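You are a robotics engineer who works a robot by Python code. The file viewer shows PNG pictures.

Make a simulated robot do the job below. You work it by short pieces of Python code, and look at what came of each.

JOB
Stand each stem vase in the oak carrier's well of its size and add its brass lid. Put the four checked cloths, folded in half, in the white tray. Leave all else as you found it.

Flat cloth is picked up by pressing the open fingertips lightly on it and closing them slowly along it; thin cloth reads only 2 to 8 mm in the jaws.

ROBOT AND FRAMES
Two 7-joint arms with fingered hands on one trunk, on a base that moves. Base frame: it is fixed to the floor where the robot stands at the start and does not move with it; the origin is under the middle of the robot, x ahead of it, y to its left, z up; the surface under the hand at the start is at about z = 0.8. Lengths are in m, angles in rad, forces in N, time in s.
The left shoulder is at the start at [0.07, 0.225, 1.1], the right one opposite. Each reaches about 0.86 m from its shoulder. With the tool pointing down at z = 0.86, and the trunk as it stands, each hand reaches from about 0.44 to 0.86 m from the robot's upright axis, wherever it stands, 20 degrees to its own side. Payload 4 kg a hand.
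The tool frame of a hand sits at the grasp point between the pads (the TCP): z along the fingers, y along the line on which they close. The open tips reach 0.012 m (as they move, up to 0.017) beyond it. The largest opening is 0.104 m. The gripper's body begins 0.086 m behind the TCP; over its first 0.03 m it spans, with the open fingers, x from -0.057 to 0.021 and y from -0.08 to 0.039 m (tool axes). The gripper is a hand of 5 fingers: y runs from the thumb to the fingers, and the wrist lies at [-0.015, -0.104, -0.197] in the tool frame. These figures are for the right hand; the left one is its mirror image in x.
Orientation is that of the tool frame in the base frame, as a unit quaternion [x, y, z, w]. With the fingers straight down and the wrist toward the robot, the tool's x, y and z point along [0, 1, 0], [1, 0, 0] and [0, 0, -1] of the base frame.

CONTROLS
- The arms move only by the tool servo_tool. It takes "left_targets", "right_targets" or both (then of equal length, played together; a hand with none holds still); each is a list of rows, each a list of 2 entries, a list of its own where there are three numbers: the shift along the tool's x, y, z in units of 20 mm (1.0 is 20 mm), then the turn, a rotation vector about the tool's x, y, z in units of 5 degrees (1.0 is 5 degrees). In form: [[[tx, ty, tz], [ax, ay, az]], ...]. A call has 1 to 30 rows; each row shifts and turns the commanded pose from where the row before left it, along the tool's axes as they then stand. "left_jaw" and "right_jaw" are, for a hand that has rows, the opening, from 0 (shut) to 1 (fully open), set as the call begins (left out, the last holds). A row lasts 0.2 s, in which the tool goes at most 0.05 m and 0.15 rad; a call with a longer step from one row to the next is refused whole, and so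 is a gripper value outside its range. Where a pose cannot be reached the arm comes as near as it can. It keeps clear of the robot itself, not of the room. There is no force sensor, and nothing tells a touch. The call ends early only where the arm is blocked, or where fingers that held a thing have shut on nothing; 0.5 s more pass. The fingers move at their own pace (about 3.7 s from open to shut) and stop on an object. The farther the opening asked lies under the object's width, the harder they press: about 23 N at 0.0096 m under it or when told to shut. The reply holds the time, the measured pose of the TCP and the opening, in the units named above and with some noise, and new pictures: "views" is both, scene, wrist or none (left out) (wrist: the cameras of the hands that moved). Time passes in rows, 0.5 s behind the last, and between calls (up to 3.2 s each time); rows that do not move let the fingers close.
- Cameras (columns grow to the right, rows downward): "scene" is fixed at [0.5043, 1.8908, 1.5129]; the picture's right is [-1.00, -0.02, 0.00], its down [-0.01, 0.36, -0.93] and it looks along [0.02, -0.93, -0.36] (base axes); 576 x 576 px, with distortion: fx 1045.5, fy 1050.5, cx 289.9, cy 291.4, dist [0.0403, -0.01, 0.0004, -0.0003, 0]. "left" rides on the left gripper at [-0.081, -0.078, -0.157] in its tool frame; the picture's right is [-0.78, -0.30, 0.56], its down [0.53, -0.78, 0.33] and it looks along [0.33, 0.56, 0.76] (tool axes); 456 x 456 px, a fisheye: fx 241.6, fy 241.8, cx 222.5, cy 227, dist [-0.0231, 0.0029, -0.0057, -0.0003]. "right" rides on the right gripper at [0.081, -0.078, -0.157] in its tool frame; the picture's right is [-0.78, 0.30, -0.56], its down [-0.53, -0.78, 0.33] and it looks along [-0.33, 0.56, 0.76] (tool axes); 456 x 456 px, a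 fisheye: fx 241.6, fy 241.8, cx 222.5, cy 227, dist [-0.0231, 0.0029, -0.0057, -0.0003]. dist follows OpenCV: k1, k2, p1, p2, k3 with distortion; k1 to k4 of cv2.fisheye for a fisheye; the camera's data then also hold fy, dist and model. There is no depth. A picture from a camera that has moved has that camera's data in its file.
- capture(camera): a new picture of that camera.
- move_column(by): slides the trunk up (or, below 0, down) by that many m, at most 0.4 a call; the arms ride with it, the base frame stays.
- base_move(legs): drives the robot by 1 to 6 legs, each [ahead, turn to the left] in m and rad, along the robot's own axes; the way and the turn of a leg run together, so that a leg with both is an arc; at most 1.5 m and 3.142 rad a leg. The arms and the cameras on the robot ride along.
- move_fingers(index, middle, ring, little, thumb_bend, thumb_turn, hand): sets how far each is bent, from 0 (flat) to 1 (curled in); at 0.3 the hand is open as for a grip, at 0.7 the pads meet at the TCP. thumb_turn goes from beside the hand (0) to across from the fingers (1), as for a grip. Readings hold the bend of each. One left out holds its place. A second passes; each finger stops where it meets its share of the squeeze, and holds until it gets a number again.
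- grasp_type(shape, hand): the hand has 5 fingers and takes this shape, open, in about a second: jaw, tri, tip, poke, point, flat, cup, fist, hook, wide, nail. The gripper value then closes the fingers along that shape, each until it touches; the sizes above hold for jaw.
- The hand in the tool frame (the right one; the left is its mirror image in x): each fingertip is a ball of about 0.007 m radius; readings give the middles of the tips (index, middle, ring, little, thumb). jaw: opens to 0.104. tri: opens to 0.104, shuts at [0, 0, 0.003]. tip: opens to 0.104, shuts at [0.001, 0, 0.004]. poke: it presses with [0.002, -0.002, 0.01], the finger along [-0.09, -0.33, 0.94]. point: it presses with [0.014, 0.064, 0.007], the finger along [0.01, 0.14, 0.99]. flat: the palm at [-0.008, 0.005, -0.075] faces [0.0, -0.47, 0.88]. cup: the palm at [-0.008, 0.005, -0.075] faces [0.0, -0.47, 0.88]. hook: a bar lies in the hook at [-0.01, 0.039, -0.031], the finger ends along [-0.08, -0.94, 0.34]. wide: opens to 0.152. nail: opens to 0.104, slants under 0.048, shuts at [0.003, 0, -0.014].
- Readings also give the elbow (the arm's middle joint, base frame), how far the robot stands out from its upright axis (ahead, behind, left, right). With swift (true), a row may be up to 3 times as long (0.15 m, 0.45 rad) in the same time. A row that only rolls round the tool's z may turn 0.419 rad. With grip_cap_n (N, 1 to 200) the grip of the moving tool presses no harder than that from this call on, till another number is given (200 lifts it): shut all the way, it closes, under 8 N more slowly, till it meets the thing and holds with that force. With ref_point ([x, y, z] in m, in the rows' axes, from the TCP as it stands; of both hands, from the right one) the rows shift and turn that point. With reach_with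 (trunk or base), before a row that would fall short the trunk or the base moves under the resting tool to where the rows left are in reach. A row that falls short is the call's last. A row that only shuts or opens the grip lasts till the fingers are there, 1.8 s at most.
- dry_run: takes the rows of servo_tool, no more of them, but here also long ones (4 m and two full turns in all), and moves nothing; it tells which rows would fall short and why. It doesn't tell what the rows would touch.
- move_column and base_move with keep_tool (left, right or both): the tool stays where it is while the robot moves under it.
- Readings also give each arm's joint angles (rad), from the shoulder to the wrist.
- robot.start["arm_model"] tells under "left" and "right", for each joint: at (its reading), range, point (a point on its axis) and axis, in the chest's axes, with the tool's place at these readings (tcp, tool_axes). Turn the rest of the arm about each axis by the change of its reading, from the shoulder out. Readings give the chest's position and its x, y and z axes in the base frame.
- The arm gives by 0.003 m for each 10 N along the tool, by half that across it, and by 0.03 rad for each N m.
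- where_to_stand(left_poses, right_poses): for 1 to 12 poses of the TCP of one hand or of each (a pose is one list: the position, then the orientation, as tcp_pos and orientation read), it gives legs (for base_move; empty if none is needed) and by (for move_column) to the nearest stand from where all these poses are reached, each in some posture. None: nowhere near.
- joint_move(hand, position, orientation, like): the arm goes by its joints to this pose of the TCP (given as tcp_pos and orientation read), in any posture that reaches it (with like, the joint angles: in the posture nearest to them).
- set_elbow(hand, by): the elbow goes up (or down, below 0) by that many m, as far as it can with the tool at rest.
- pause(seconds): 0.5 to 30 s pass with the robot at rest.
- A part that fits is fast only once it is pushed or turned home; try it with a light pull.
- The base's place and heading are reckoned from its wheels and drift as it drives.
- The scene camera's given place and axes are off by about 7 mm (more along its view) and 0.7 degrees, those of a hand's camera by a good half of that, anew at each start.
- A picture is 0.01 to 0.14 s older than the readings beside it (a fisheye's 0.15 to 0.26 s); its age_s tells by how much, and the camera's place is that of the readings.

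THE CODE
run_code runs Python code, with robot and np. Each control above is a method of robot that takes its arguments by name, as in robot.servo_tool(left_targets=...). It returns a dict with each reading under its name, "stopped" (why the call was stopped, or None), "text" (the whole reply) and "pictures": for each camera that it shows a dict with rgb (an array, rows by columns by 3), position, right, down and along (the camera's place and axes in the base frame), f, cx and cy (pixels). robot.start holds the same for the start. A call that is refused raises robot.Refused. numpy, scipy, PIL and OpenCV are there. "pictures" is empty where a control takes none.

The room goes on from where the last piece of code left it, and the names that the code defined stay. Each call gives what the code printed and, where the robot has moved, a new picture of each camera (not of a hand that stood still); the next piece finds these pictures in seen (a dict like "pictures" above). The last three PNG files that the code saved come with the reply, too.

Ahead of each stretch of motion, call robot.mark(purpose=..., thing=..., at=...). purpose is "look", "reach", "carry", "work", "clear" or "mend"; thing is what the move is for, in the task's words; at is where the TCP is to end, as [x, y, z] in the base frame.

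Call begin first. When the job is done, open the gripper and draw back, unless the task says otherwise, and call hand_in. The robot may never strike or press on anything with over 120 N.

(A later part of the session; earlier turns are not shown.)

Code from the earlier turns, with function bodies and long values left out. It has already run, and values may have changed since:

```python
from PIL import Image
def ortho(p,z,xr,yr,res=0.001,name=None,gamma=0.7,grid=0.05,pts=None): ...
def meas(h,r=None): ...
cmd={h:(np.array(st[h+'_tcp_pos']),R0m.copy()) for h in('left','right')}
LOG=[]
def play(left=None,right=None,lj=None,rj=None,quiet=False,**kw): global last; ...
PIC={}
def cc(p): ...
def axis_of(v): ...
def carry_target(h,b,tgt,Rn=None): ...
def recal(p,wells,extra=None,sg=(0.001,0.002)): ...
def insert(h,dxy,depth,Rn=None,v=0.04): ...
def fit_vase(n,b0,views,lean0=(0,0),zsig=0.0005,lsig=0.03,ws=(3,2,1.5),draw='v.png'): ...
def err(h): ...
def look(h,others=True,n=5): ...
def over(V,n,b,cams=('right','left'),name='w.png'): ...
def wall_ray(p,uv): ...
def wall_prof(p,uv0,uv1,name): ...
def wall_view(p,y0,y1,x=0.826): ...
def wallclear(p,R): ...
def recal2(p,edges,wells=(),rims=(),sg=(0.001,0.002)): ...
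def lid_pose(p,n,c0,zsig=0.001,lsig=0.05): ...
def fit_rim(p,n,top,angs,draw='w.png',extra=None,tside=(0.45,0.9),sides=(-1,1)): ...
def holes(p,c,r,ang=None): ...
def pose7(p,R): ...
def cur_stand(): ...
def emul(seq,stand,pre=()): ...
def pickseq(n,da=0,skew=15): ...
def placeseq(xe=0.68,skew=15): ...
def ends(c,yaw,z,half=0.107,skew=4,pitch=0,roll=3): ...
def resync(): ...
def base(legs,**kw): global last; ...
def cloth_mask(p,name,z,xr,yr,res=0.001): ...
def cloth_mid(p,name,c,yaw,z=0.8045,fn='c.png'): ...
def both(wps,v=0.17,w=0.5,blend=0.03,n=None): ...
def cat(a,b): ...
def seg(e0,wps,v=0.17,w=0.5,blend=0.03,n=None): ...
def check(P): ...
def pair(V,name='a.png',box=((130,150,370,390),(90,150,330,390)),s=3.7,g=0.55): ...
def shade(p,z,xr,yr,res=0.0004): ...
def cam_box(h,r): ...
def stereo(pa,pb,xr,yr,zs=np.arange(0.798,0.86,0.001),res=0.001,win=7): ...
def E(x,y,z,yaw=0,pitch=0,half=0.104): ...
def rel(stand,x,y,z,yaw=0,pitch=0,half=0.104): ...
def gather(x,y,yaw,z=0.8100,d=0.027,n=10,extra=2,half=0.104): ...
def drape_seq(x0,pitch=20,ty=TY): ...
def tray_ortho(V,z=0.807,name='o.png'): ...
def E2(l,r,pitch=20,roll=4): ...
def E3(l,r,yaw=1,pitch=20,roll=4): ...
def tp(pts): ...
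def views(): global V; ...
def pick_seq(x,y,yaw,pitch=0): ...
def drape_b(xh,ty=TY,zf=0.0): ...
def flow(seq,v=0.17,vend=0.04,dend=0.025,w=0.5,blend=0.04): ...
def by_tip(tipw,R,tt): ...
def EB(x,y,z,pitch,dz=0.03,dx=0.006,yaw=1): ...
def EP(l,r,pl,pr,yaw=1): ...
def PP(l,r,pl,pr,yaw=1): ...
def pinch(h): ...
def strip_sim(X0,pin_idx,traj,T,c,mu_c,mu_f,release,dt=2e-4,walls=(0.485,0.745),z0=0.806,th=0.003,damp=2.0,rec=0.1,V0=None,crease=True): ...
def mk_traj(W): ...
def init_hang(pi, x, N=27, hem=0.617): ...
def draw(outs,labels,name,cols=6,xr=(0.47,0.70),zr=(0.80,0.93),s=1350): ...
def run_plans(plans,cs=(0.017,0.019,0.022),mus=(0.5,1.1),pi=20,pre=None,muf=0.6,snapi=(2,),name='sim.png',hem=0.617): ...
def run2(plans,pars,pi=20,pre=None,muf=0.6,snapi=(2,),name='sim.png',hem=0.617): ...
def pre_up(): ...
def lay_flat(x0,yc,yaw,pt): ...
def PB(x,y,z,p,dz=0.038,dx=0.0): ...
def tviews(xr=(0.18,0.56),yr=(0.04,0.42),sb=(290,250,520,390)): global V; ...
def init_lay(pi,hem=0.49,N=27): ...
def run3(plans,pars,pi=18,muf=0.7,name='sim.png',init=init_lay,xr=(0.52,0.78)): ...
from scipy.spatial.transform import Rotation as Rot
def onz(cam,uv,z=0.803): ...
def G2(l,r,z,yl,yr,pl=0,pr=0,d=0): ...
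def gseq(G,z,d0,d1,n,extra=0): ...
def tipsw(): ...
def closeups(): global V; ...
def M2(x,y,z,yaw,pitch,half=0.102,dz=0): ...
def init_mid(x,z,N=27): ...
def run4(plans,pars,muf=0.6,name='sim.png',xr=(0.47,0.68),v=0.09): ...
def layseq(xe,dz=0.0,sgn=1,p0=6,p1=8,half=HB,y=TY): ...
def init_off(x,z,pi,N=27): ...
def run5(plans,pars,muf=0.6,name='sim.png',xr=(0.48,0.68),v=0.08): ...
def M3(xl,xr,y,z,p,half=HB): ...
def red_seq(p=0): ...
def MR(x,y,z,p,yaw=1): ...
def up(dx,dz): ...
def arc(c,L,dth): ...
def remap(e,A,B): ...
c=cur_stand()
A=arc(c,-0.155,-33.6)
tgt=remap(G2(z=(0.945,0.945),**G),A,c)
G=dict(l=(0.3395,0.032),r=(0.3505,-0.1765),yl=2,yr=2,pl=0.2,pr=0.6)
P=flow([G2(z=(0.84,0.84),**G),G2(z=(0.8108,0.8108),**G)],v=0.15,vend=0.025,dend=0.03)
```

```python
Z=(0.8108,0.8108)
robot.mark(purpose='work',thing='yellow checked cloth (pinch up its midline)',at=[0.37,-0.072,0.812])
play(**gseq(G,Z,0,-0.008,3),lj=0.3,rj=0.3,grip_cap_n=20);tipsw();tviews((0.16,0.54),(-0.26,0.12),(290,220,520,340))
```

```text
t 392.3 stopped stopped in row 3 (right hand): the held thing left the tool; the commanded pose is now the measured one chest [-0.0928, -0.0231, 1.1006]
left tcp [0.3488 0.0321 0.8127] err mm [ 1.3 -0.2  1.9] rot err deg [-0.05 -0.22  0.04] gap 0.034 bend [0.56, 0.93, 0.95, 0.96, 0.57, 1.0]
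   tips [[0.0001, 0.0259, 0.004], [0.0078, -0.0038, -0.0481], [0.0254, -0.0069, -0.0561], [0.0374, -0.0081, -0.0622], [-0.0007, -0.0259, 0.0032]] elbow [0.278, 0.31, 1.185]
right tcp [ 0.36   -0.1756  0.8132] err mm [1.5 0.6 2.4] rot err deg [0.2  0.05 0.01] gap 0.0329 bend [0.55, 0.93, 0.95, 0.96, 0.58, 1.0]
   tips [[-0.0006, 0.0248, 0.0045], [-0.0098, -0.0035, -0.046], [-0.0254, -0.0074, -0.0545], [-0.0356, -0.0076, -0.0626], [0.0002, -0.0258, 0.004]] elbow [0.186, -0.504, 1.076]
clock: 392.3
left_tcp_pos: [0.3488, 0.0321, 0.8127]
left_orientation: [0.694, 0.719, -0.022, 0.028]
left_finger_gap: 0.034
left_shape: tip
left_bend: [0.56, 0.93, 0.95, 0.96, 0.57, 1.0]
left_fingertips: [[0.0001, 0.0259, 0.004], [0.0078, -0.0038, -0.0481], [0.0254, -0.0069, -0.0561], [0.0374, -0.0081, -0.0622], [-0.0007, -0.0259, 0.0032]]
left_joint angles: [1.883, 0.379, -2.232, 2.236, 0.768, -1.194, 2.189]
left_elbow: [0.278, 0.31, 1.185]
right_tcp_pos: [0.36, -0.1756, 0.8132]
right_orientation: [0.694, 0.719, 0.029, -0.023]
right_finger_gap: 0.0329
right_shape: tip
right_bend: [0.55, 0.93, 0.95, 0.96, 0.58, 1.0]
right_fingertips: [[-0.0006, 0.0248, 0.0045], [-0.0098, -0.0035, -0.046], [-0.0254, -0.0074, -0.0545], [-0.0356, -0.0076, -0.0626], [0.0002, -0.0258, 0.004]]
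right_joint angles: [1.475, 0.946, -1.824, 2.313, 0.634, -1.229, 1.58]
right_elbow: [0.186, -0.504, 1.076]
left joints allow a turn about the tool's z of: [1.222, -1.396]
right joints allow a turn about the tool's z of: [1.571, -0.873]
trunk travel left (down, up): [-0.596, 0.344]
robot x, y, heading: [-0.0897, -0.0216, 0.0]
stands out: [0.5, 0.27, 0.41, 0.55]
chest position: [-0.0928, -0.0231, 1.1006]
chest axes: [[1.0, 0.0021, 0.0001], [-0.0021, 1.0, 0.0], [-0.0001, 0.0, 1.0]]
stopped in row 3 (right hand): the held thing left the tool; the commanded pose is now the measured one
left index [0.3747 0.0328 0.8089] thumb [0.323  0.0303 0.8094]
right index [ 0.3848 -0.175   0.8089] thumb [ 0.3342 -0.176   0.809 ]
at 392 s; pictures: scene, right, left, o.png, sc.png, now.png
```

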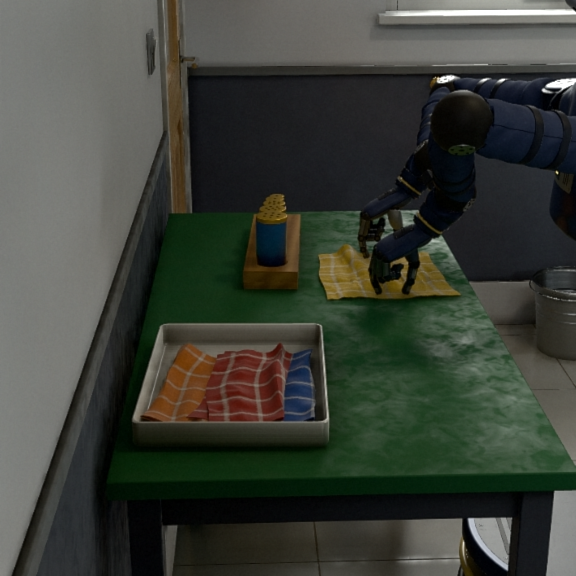

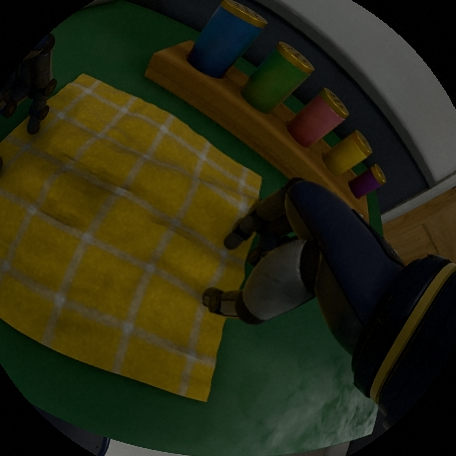

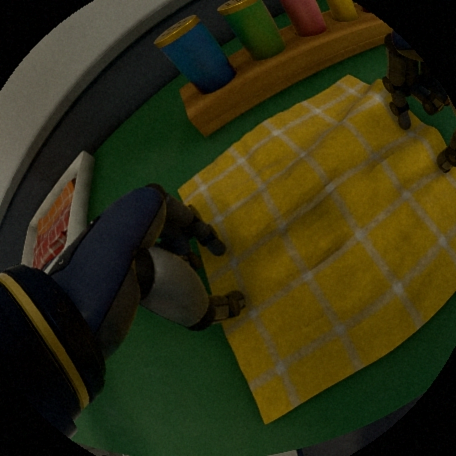

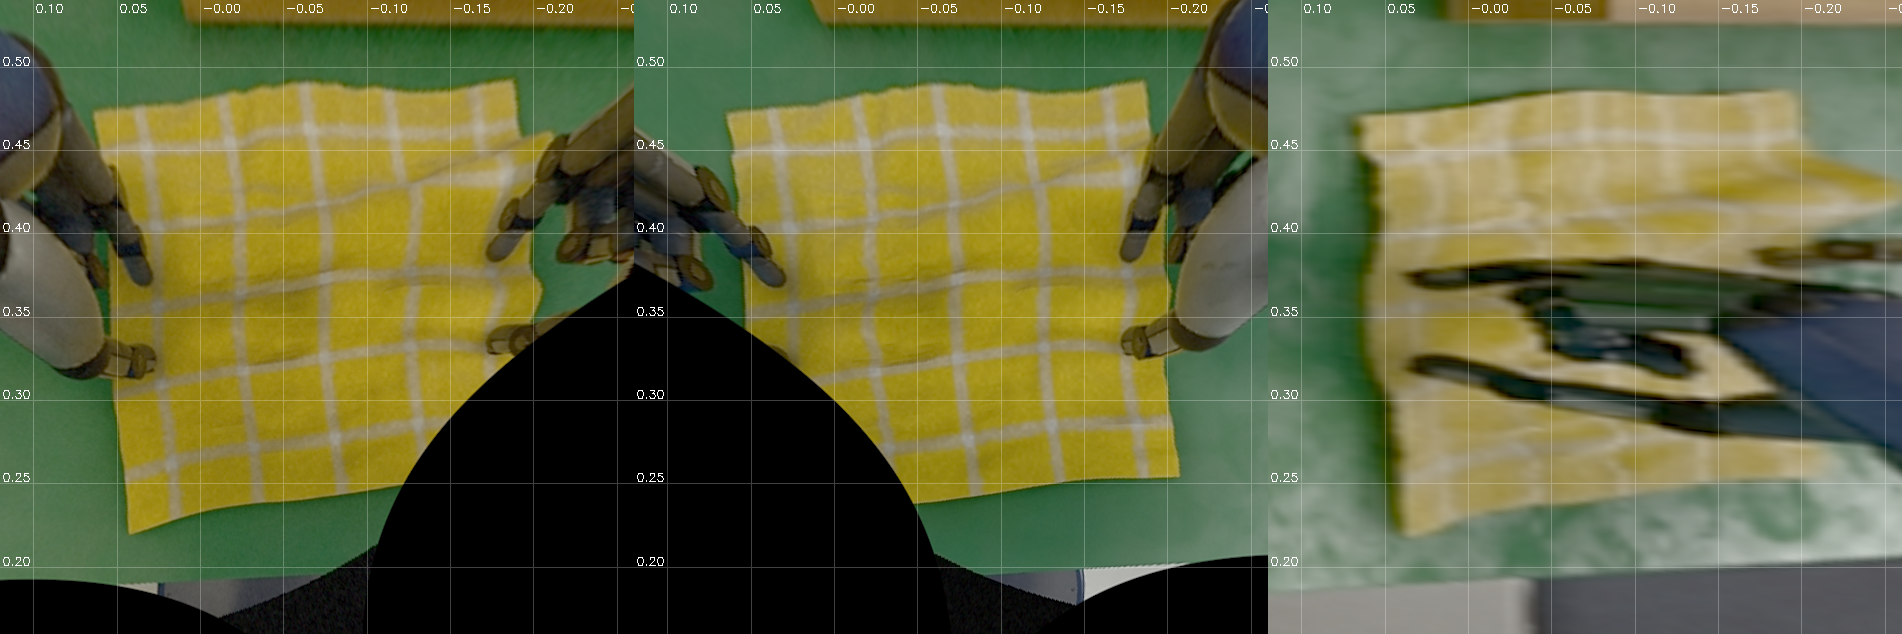

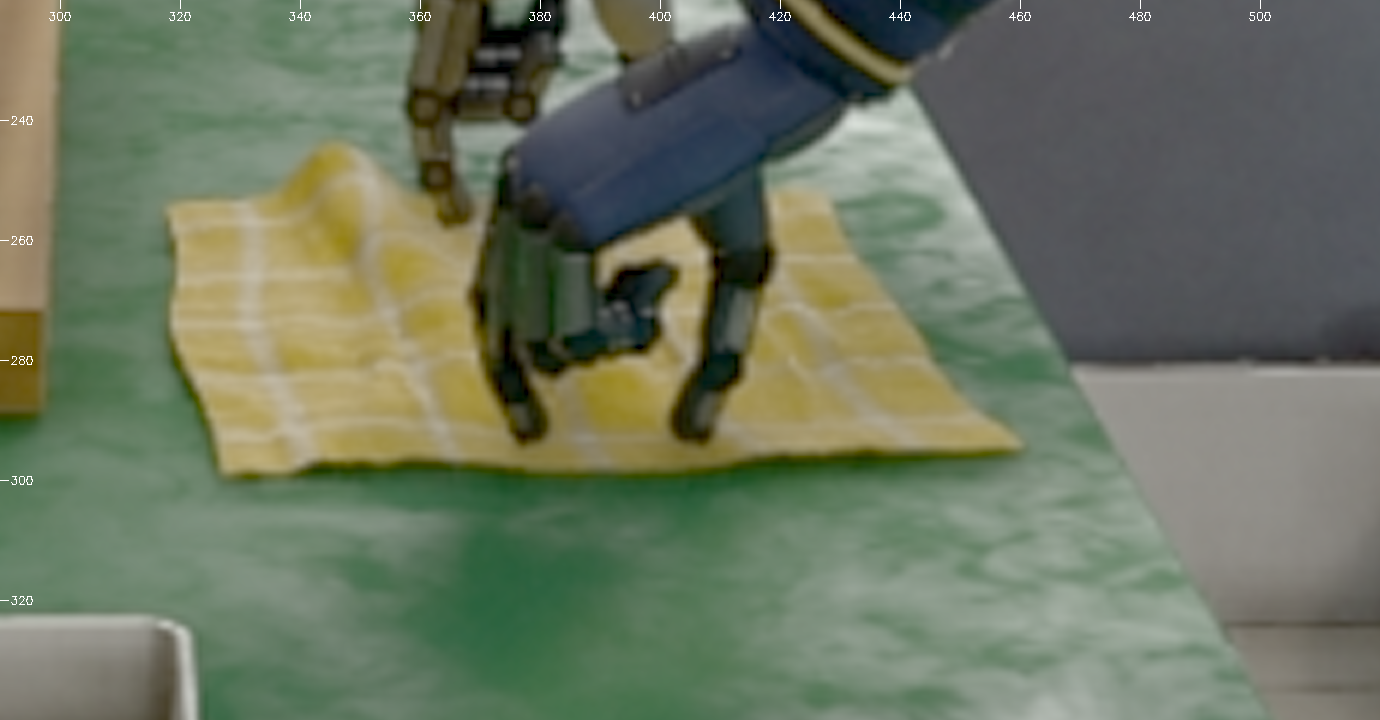

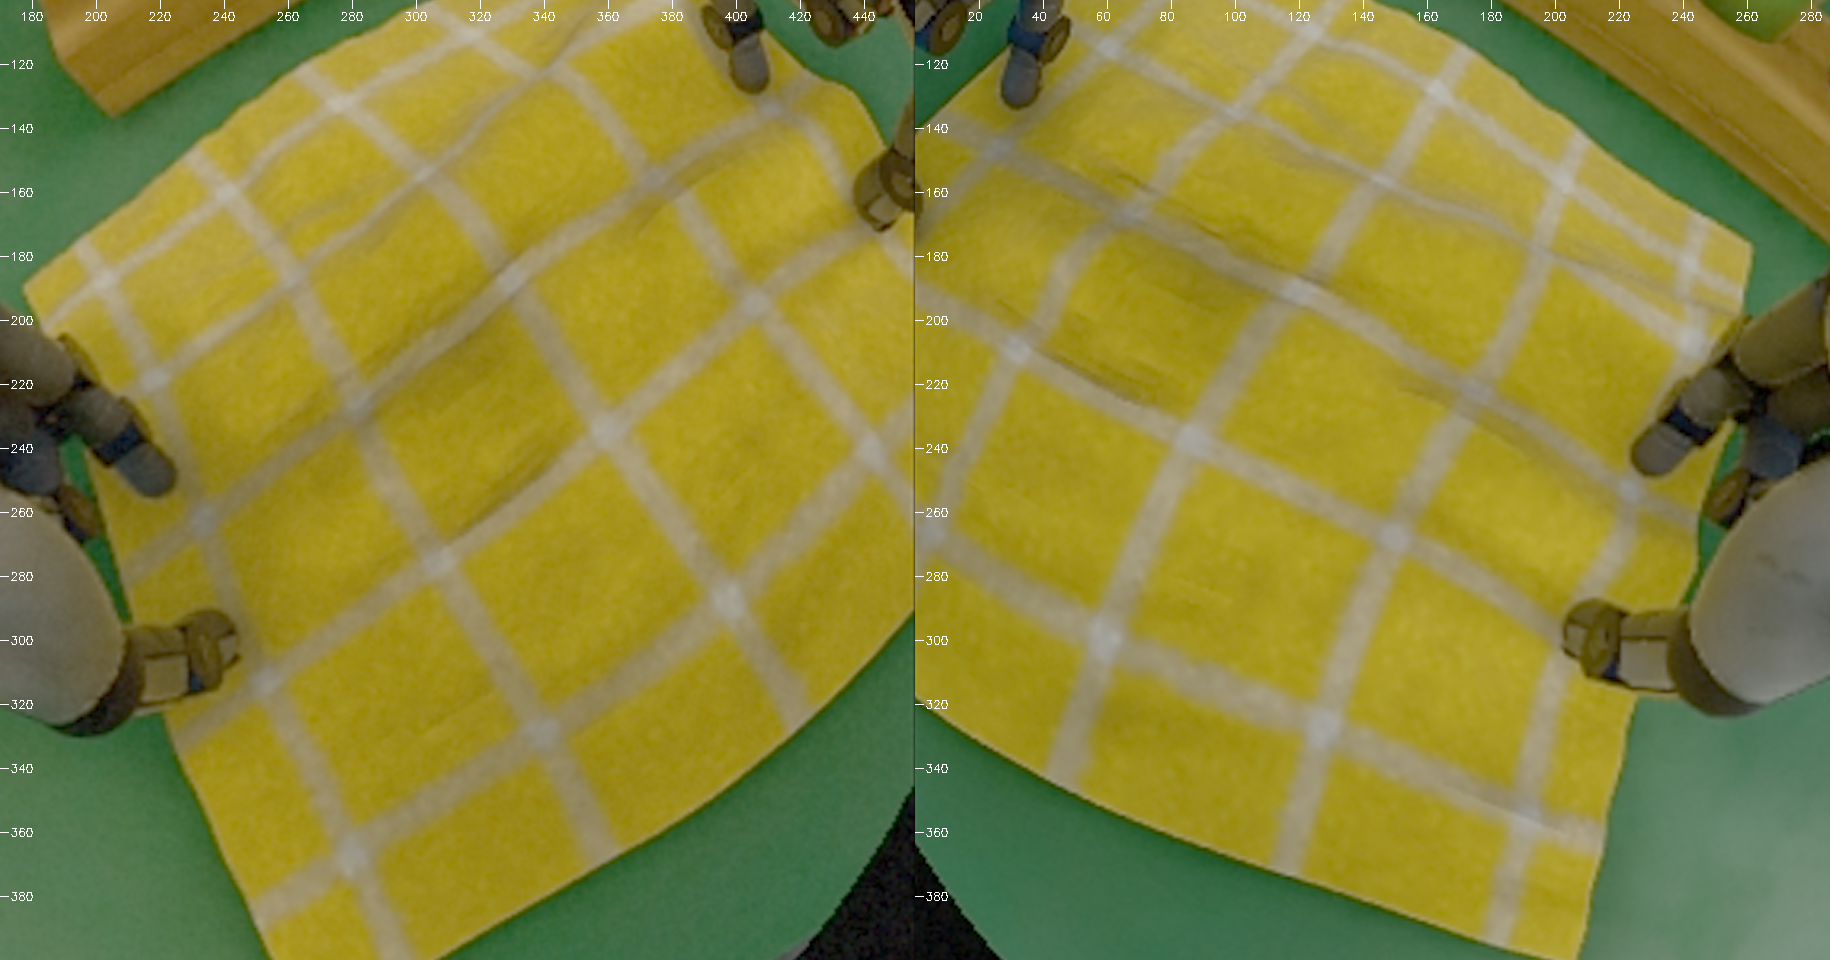

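```python
resync();print(cmd['left'][0],cmd['right'][0])
ks=[k for k in PIC if k.startswith('left')][-16:]
for k in ks: print(k,np.round(PIC[k]['position'],4))
```

```text
[0.3488 0.0321 0.8127] [ 0.36   -0.1756  0.8132]
left379 [0.2301 0.5381 0.9738]
left382 [0.2421 0.539  0.9744]
left385 [0.2423 0.5391 0.9742]
left388 [0.2567 0.5394 0.9739]
left391 [0.2567 0.5396 0.9736]
left394 [0.2569 0.5391 0.9749]
left397 [0.2585 0.5361 1.0071]
left400 [0.5703 0.4807 1.0957]
left403 [0.5704 0.4807 1.0955]
left406 [0.5704 0.4807 1.0955]
left409 [0.51   0.4804 1.0332]
left412 [0.4892 0.4814 1.0026]
left415 [0.4712 0.4817 1.0805]
left418 [ 0.2651 -0.0442  1.107 ]
left421 [ 0.2638 -0.0413  0.9744]
left424 [ 0.2733 -0.0412  0.9747]
at 392 s; pictures: none, as the robot has not moved
```

```python
rows=[]
for h in('left','right'):
    r=[]
    for k in(376,379,382,388,394):
        p=PIC['%s%d'%(h,k)];rd=p['read'];pp,R=meas(h,rd);ft=np.array(rd[h+'_fingertips'])
        yc=0.58 if h=='left' else 0.44
        r.append(ortho(cc(p),0.803,(0.16,0.50),(yc-0.09,yc+0.09),0.00052,None,0.5,pts=[pp+R@ft[0],pp+R@ft[4]]));print(h,k,rd['clock'])
    rows.append(np.hstack([a[:650,:345] for a in r]))
Image.fromarray(np.vstack(rows)).save('a.png')
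```

```text
left 376 361.6
left 379 361.6
left 382 363.5
left 388 365.6
left 394 367.2
right 376 361.6
right 379 361.6
right 382 363.5
right 388 365.6
right 394 367.2
at 392 s; pictures: a.png
```

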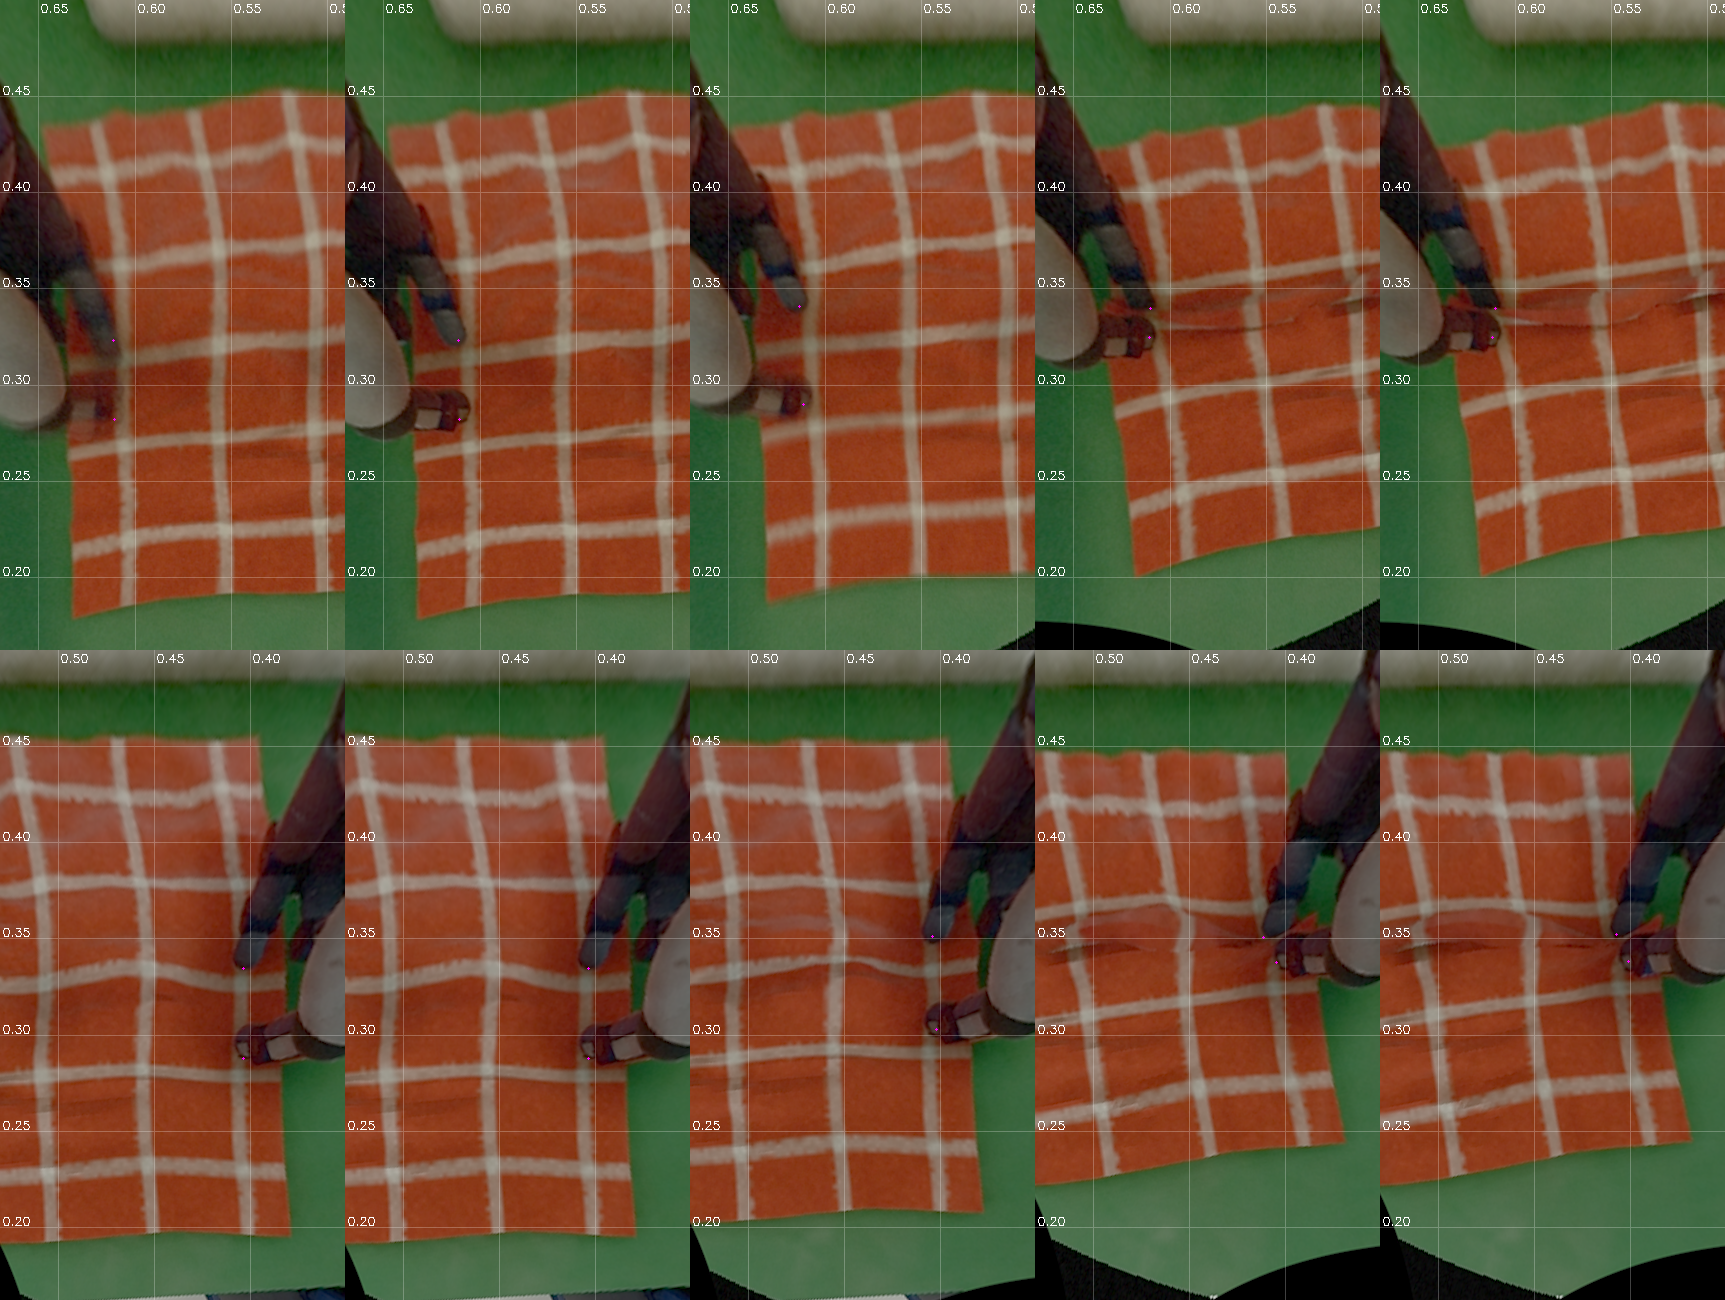

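```python
G=dict(l=(0.3488,0.032),r=(0.3735,-0.176),yl=2,yr=3,pl=0.0,pr=0.3)
e=G2(z=Z,**G)
Rr=e['right'][1]
pr_=[(np.array([0.3605,-0.1758,0.817]),Rr),(np.array([0.3655,-0.176,0.820]),Rr),(np.array([0.372,-0.176,0.819]),Rr),(np.array([0.3735,-0.176,0.8145]),Rr),e['right']]
pl_=[cmd['left']]*3+[e['left']]*2
robot.mark(purpose='mend',thing='yellow checked cloth (re-centre the right pinch)',at=[0.3735,-0.176,0.811])
play(left=pl_,right=pr_);tipsw();tviews((0.16,0.54),(-0.26,0.12),(290,220,520,340))
```

```text
t 394.0 stopped None chest [-0.0939, -0.0231, 1.1008]
left tcp [0.3481 0.032  0.8123] err mm [-0.7  0.   1.5] rot err deg [-0.06  0.23 -0.14] gap 0.0344 bend [0.58, 0.93, 0.95, 0.96, 0.57, 1.0]
   tips [[-0.0005, 0.0224, 0.004], [0.0078, -0.0038, -0.0481], [0.0254, -0.0069, -0.0561], [0.0374, -0.0081, -0.0622], [0.0005, -0.0254, 0.0027]] elbow [0.278, 0.3109, 1.1851]
right tcp [ 0.373  -0.1757  0.8129] err mm [-0.5  0.3  2.1] rot err deg [ 0.29 -0.04 -0.01] gap 0.0304 bend [0.57, 0.93, 0.95, 0.96, 0.58, 1.0]
   tips [[0.0006, 0.0229, 0.0047], [-0.0098, -0.0035, -0.046], [-0.0254, -0.0074, -0.0545], [-0.0356, -0.0076, -0.0626], [-0.0003, -0.0235, 0.0037]] elbow [0.187, -0.502, 1.076]
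left index [0.3705 0.0319 0.8083] thumb [0.3227 0.0315 0.8097]
right index [ 0.3958 -0.1736  0.8084] thumb [ 0.3496 -0.1769  0.809 ]
at 394 s; pictures: scene, right, o.png, sc.png, now.png
```

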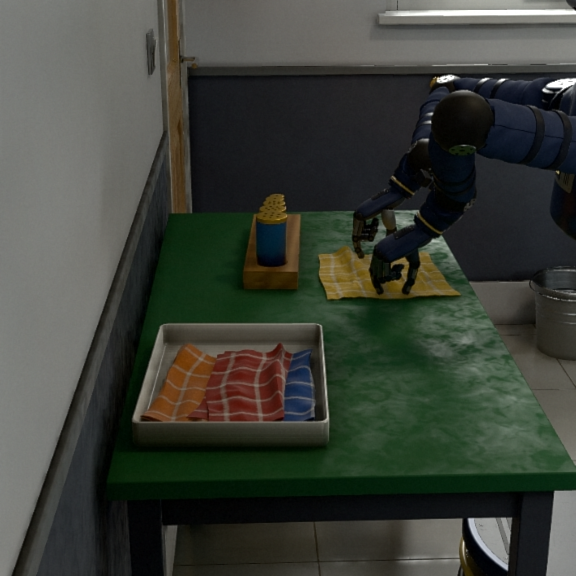

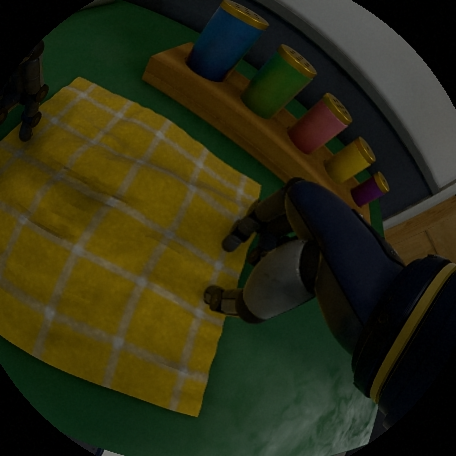

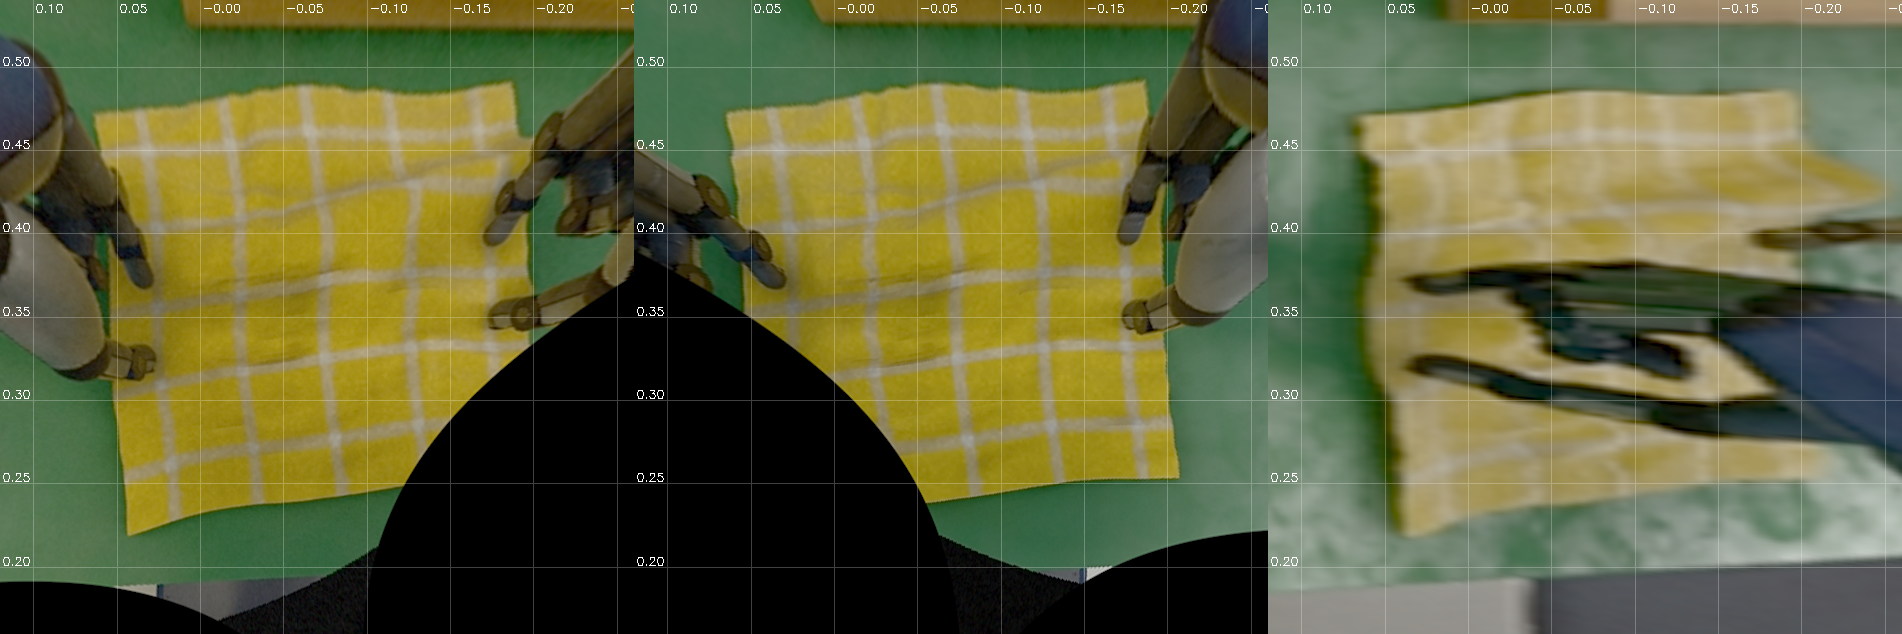

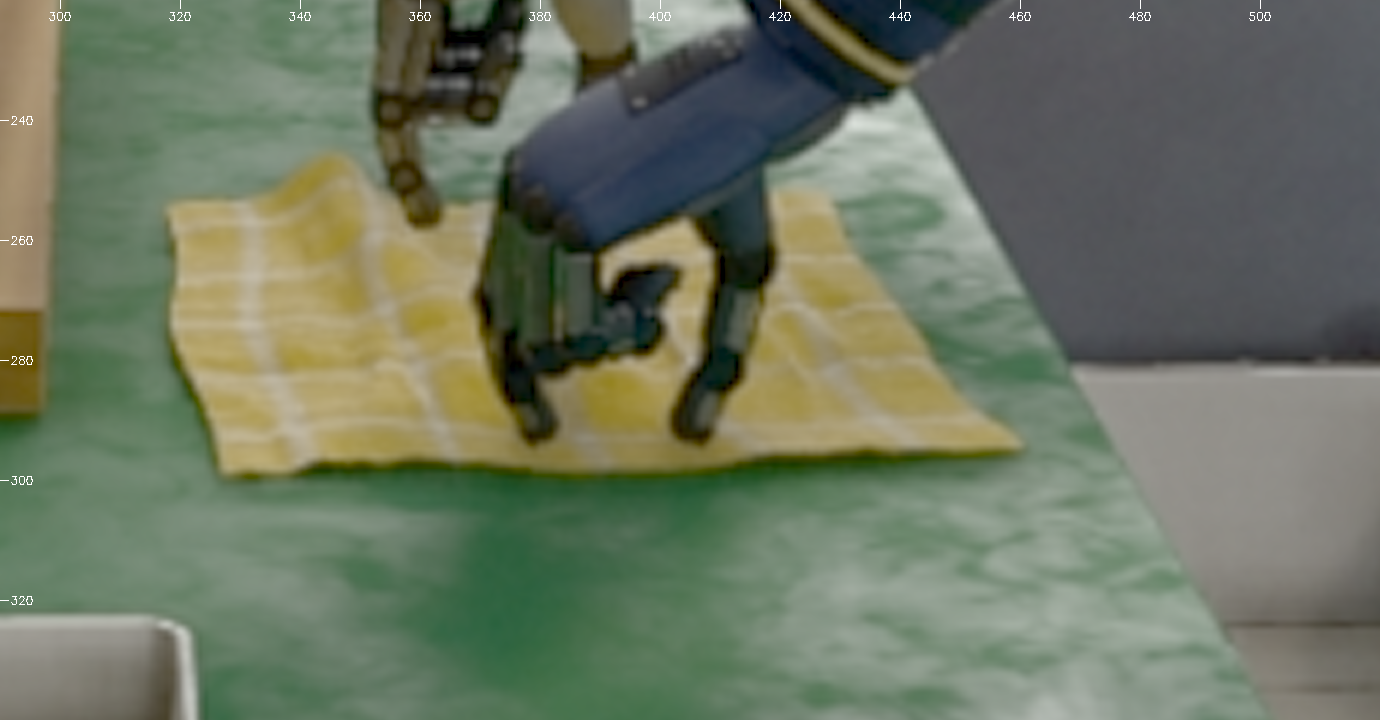

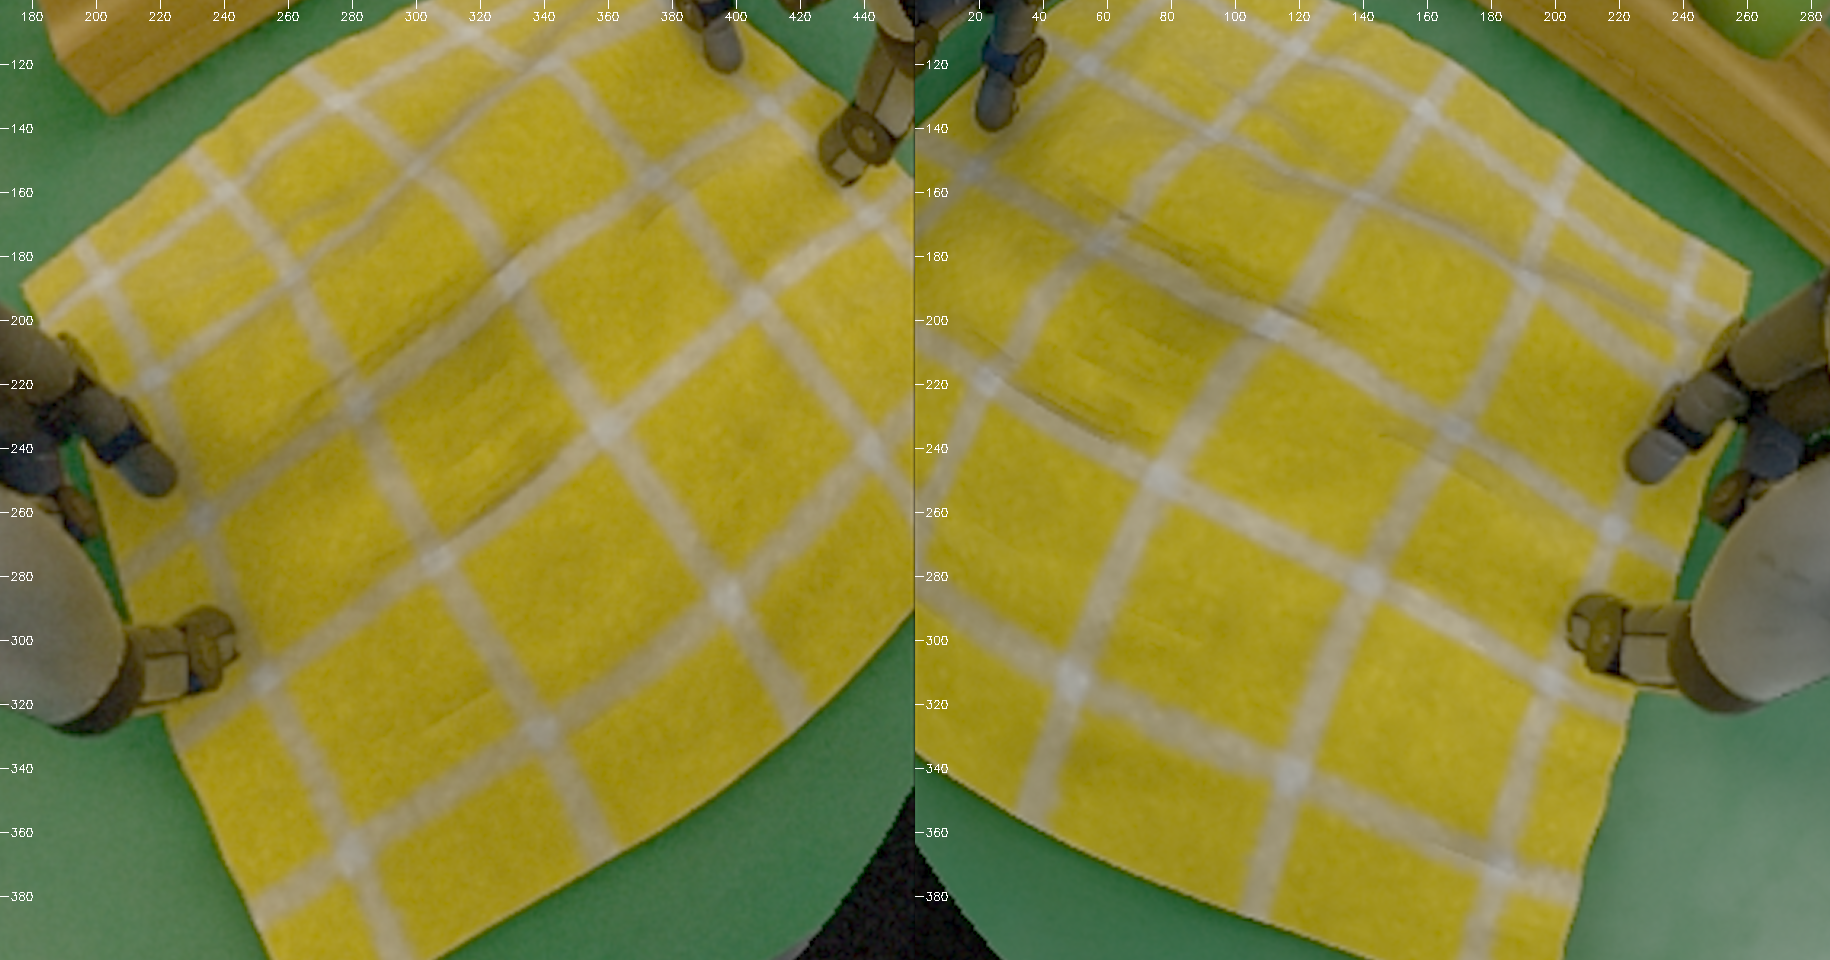

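```python
robot.mark(purpose='work',thing='yellow checked cloth (pinch up its midline)',at=[0.375,-0.072,0.812])
Z=(0.8104,0.8106)
r=play(**gseq(G,Z,0,-0.012,4,2),lj=0.1,rj=0.1)
if r['stopped']: resync()
tipsw();tviews((0.16,0.54),(-0.26,0.12),(290,220,520,340))
```

```text
t 395.9 stopped stopped in row 5 (right hand): the held thing left the tool; the commanded pose is now the measured one chest [-0.093, -0.023, 1.1006]
left tcp [0.3591 0.0315 0.8133] err mm [-1.7 -0.9  2.9] rot err deg [-0.14  0.31 -0.15] gap 0.0276 bend [0.56, 0.93, 0.95, 0.96, 0.6, 1.0]
   tips [[0.0007, 0.0228, 0.0051], [0.0078, -0.0038, -0.0481], [0.0254, -0.0069, -0.0561], [0.0374, -0.0081, -0.0622], [-0.0002, -0.0188, 0.0024]] elbow [0.277, 0.313, 1.185]
right tcp [ 0.3858 -0.1753  0.8121] err mm [0.3 0.1 1.5] rot err deg [ 0.21 -0.12 -0.01] gap 0.0111 bend [0.67, 0.93, 0.95, 0.96, 0.66, 1.0]
   tips [[0.0003, 0.0112, 0.0036], [-0.0089, -0.0043, -0.0468], [-0.0254, -0.0074, -0.0545], [-0.0354, -0.0084, -0.0603], [0.0006, -0.0116, 0.0016]] elbow [0.191, -0.499, 1.076]
clock: 395.9
left_tcp_pos: [0.3591, 0.0315, 0.8133]
left_orientation: [0.695, 0.718, -0.027, 0.024]
left_finger_gap: 0.0276
left_shape: tip
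left_bend: [0.56, 0.93, 0.95, 0.96, 0.6, 1.0]
left_fingertips: [[0.0007, 0.0228, 0.0051], [0.0078, -0.0038, -0.0481], [0.0254, -0.0069, -0.0561], [0.0374, -0.0081, -0.0622], [-0.0002, -0.0188, 0.0024]]
left_joint angles: [1.883, 0.389, -2.227, 2.199, 0.791, -1.159, 2.147]
left_elbow: [0.277, 0.313, 1.185]
right_tcp_pos: [0.3858, -0.1753, 0.8121]
right_orientation: [0.688, 0.725, 0.028, -0.024]
right_finger_gap: 0.0111
right_shape: tip
right_bend: [0.67, 0.93, 0.95, 0.96, 0.66, 1.0]
right_fingertips: [[0.0003, 0.0112, 0.0036], [-0.0089, -0.0043, -0.0468], [-0.0254, -0.0074, -0.0545], [-0.0354, -0.0084, -0.0603], [0.0006, -0.0116, 0.0016]]
right_joint angles: [1.475, 0.925, -1.805, 2.222, 0.67, -1.169, 1.51]
right_elbow: [0.191, -0.499, 1.076]
left joints allow a turn about the tool's z of: [1.047, -1.396]
right joints allow a turn about the tool's z of: [1.745, -0.873]
trunk travel left (down, up): [-0.596, 0.344]
robot x, y, heading: [-0.0896, -0.0216, 0.0]
stands out: [0.52, 0.27, 0.41, 0.55]
chest position: [-0.093, -0.023, 1.1006]
chest axes: [[1.0, 0.0021, 0.0004], [-0.0021, 1.0, -0.0001], [-0.0004, 0.0001, 1.0]]
stopped in row 5 (right hand): the held thing left the tool; the commanded pose is now the measured one
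left index [0.3818 0.0326 0.808 ] thumb [0.3403 0.0305 0.811 ]
right index [ 0.397  -0.1742  0.8086] thumb [ 0.3742 -0.1752  0.8105]
at 396 s; pictures: scene, right, left, o.png, sc.png, now.png
```

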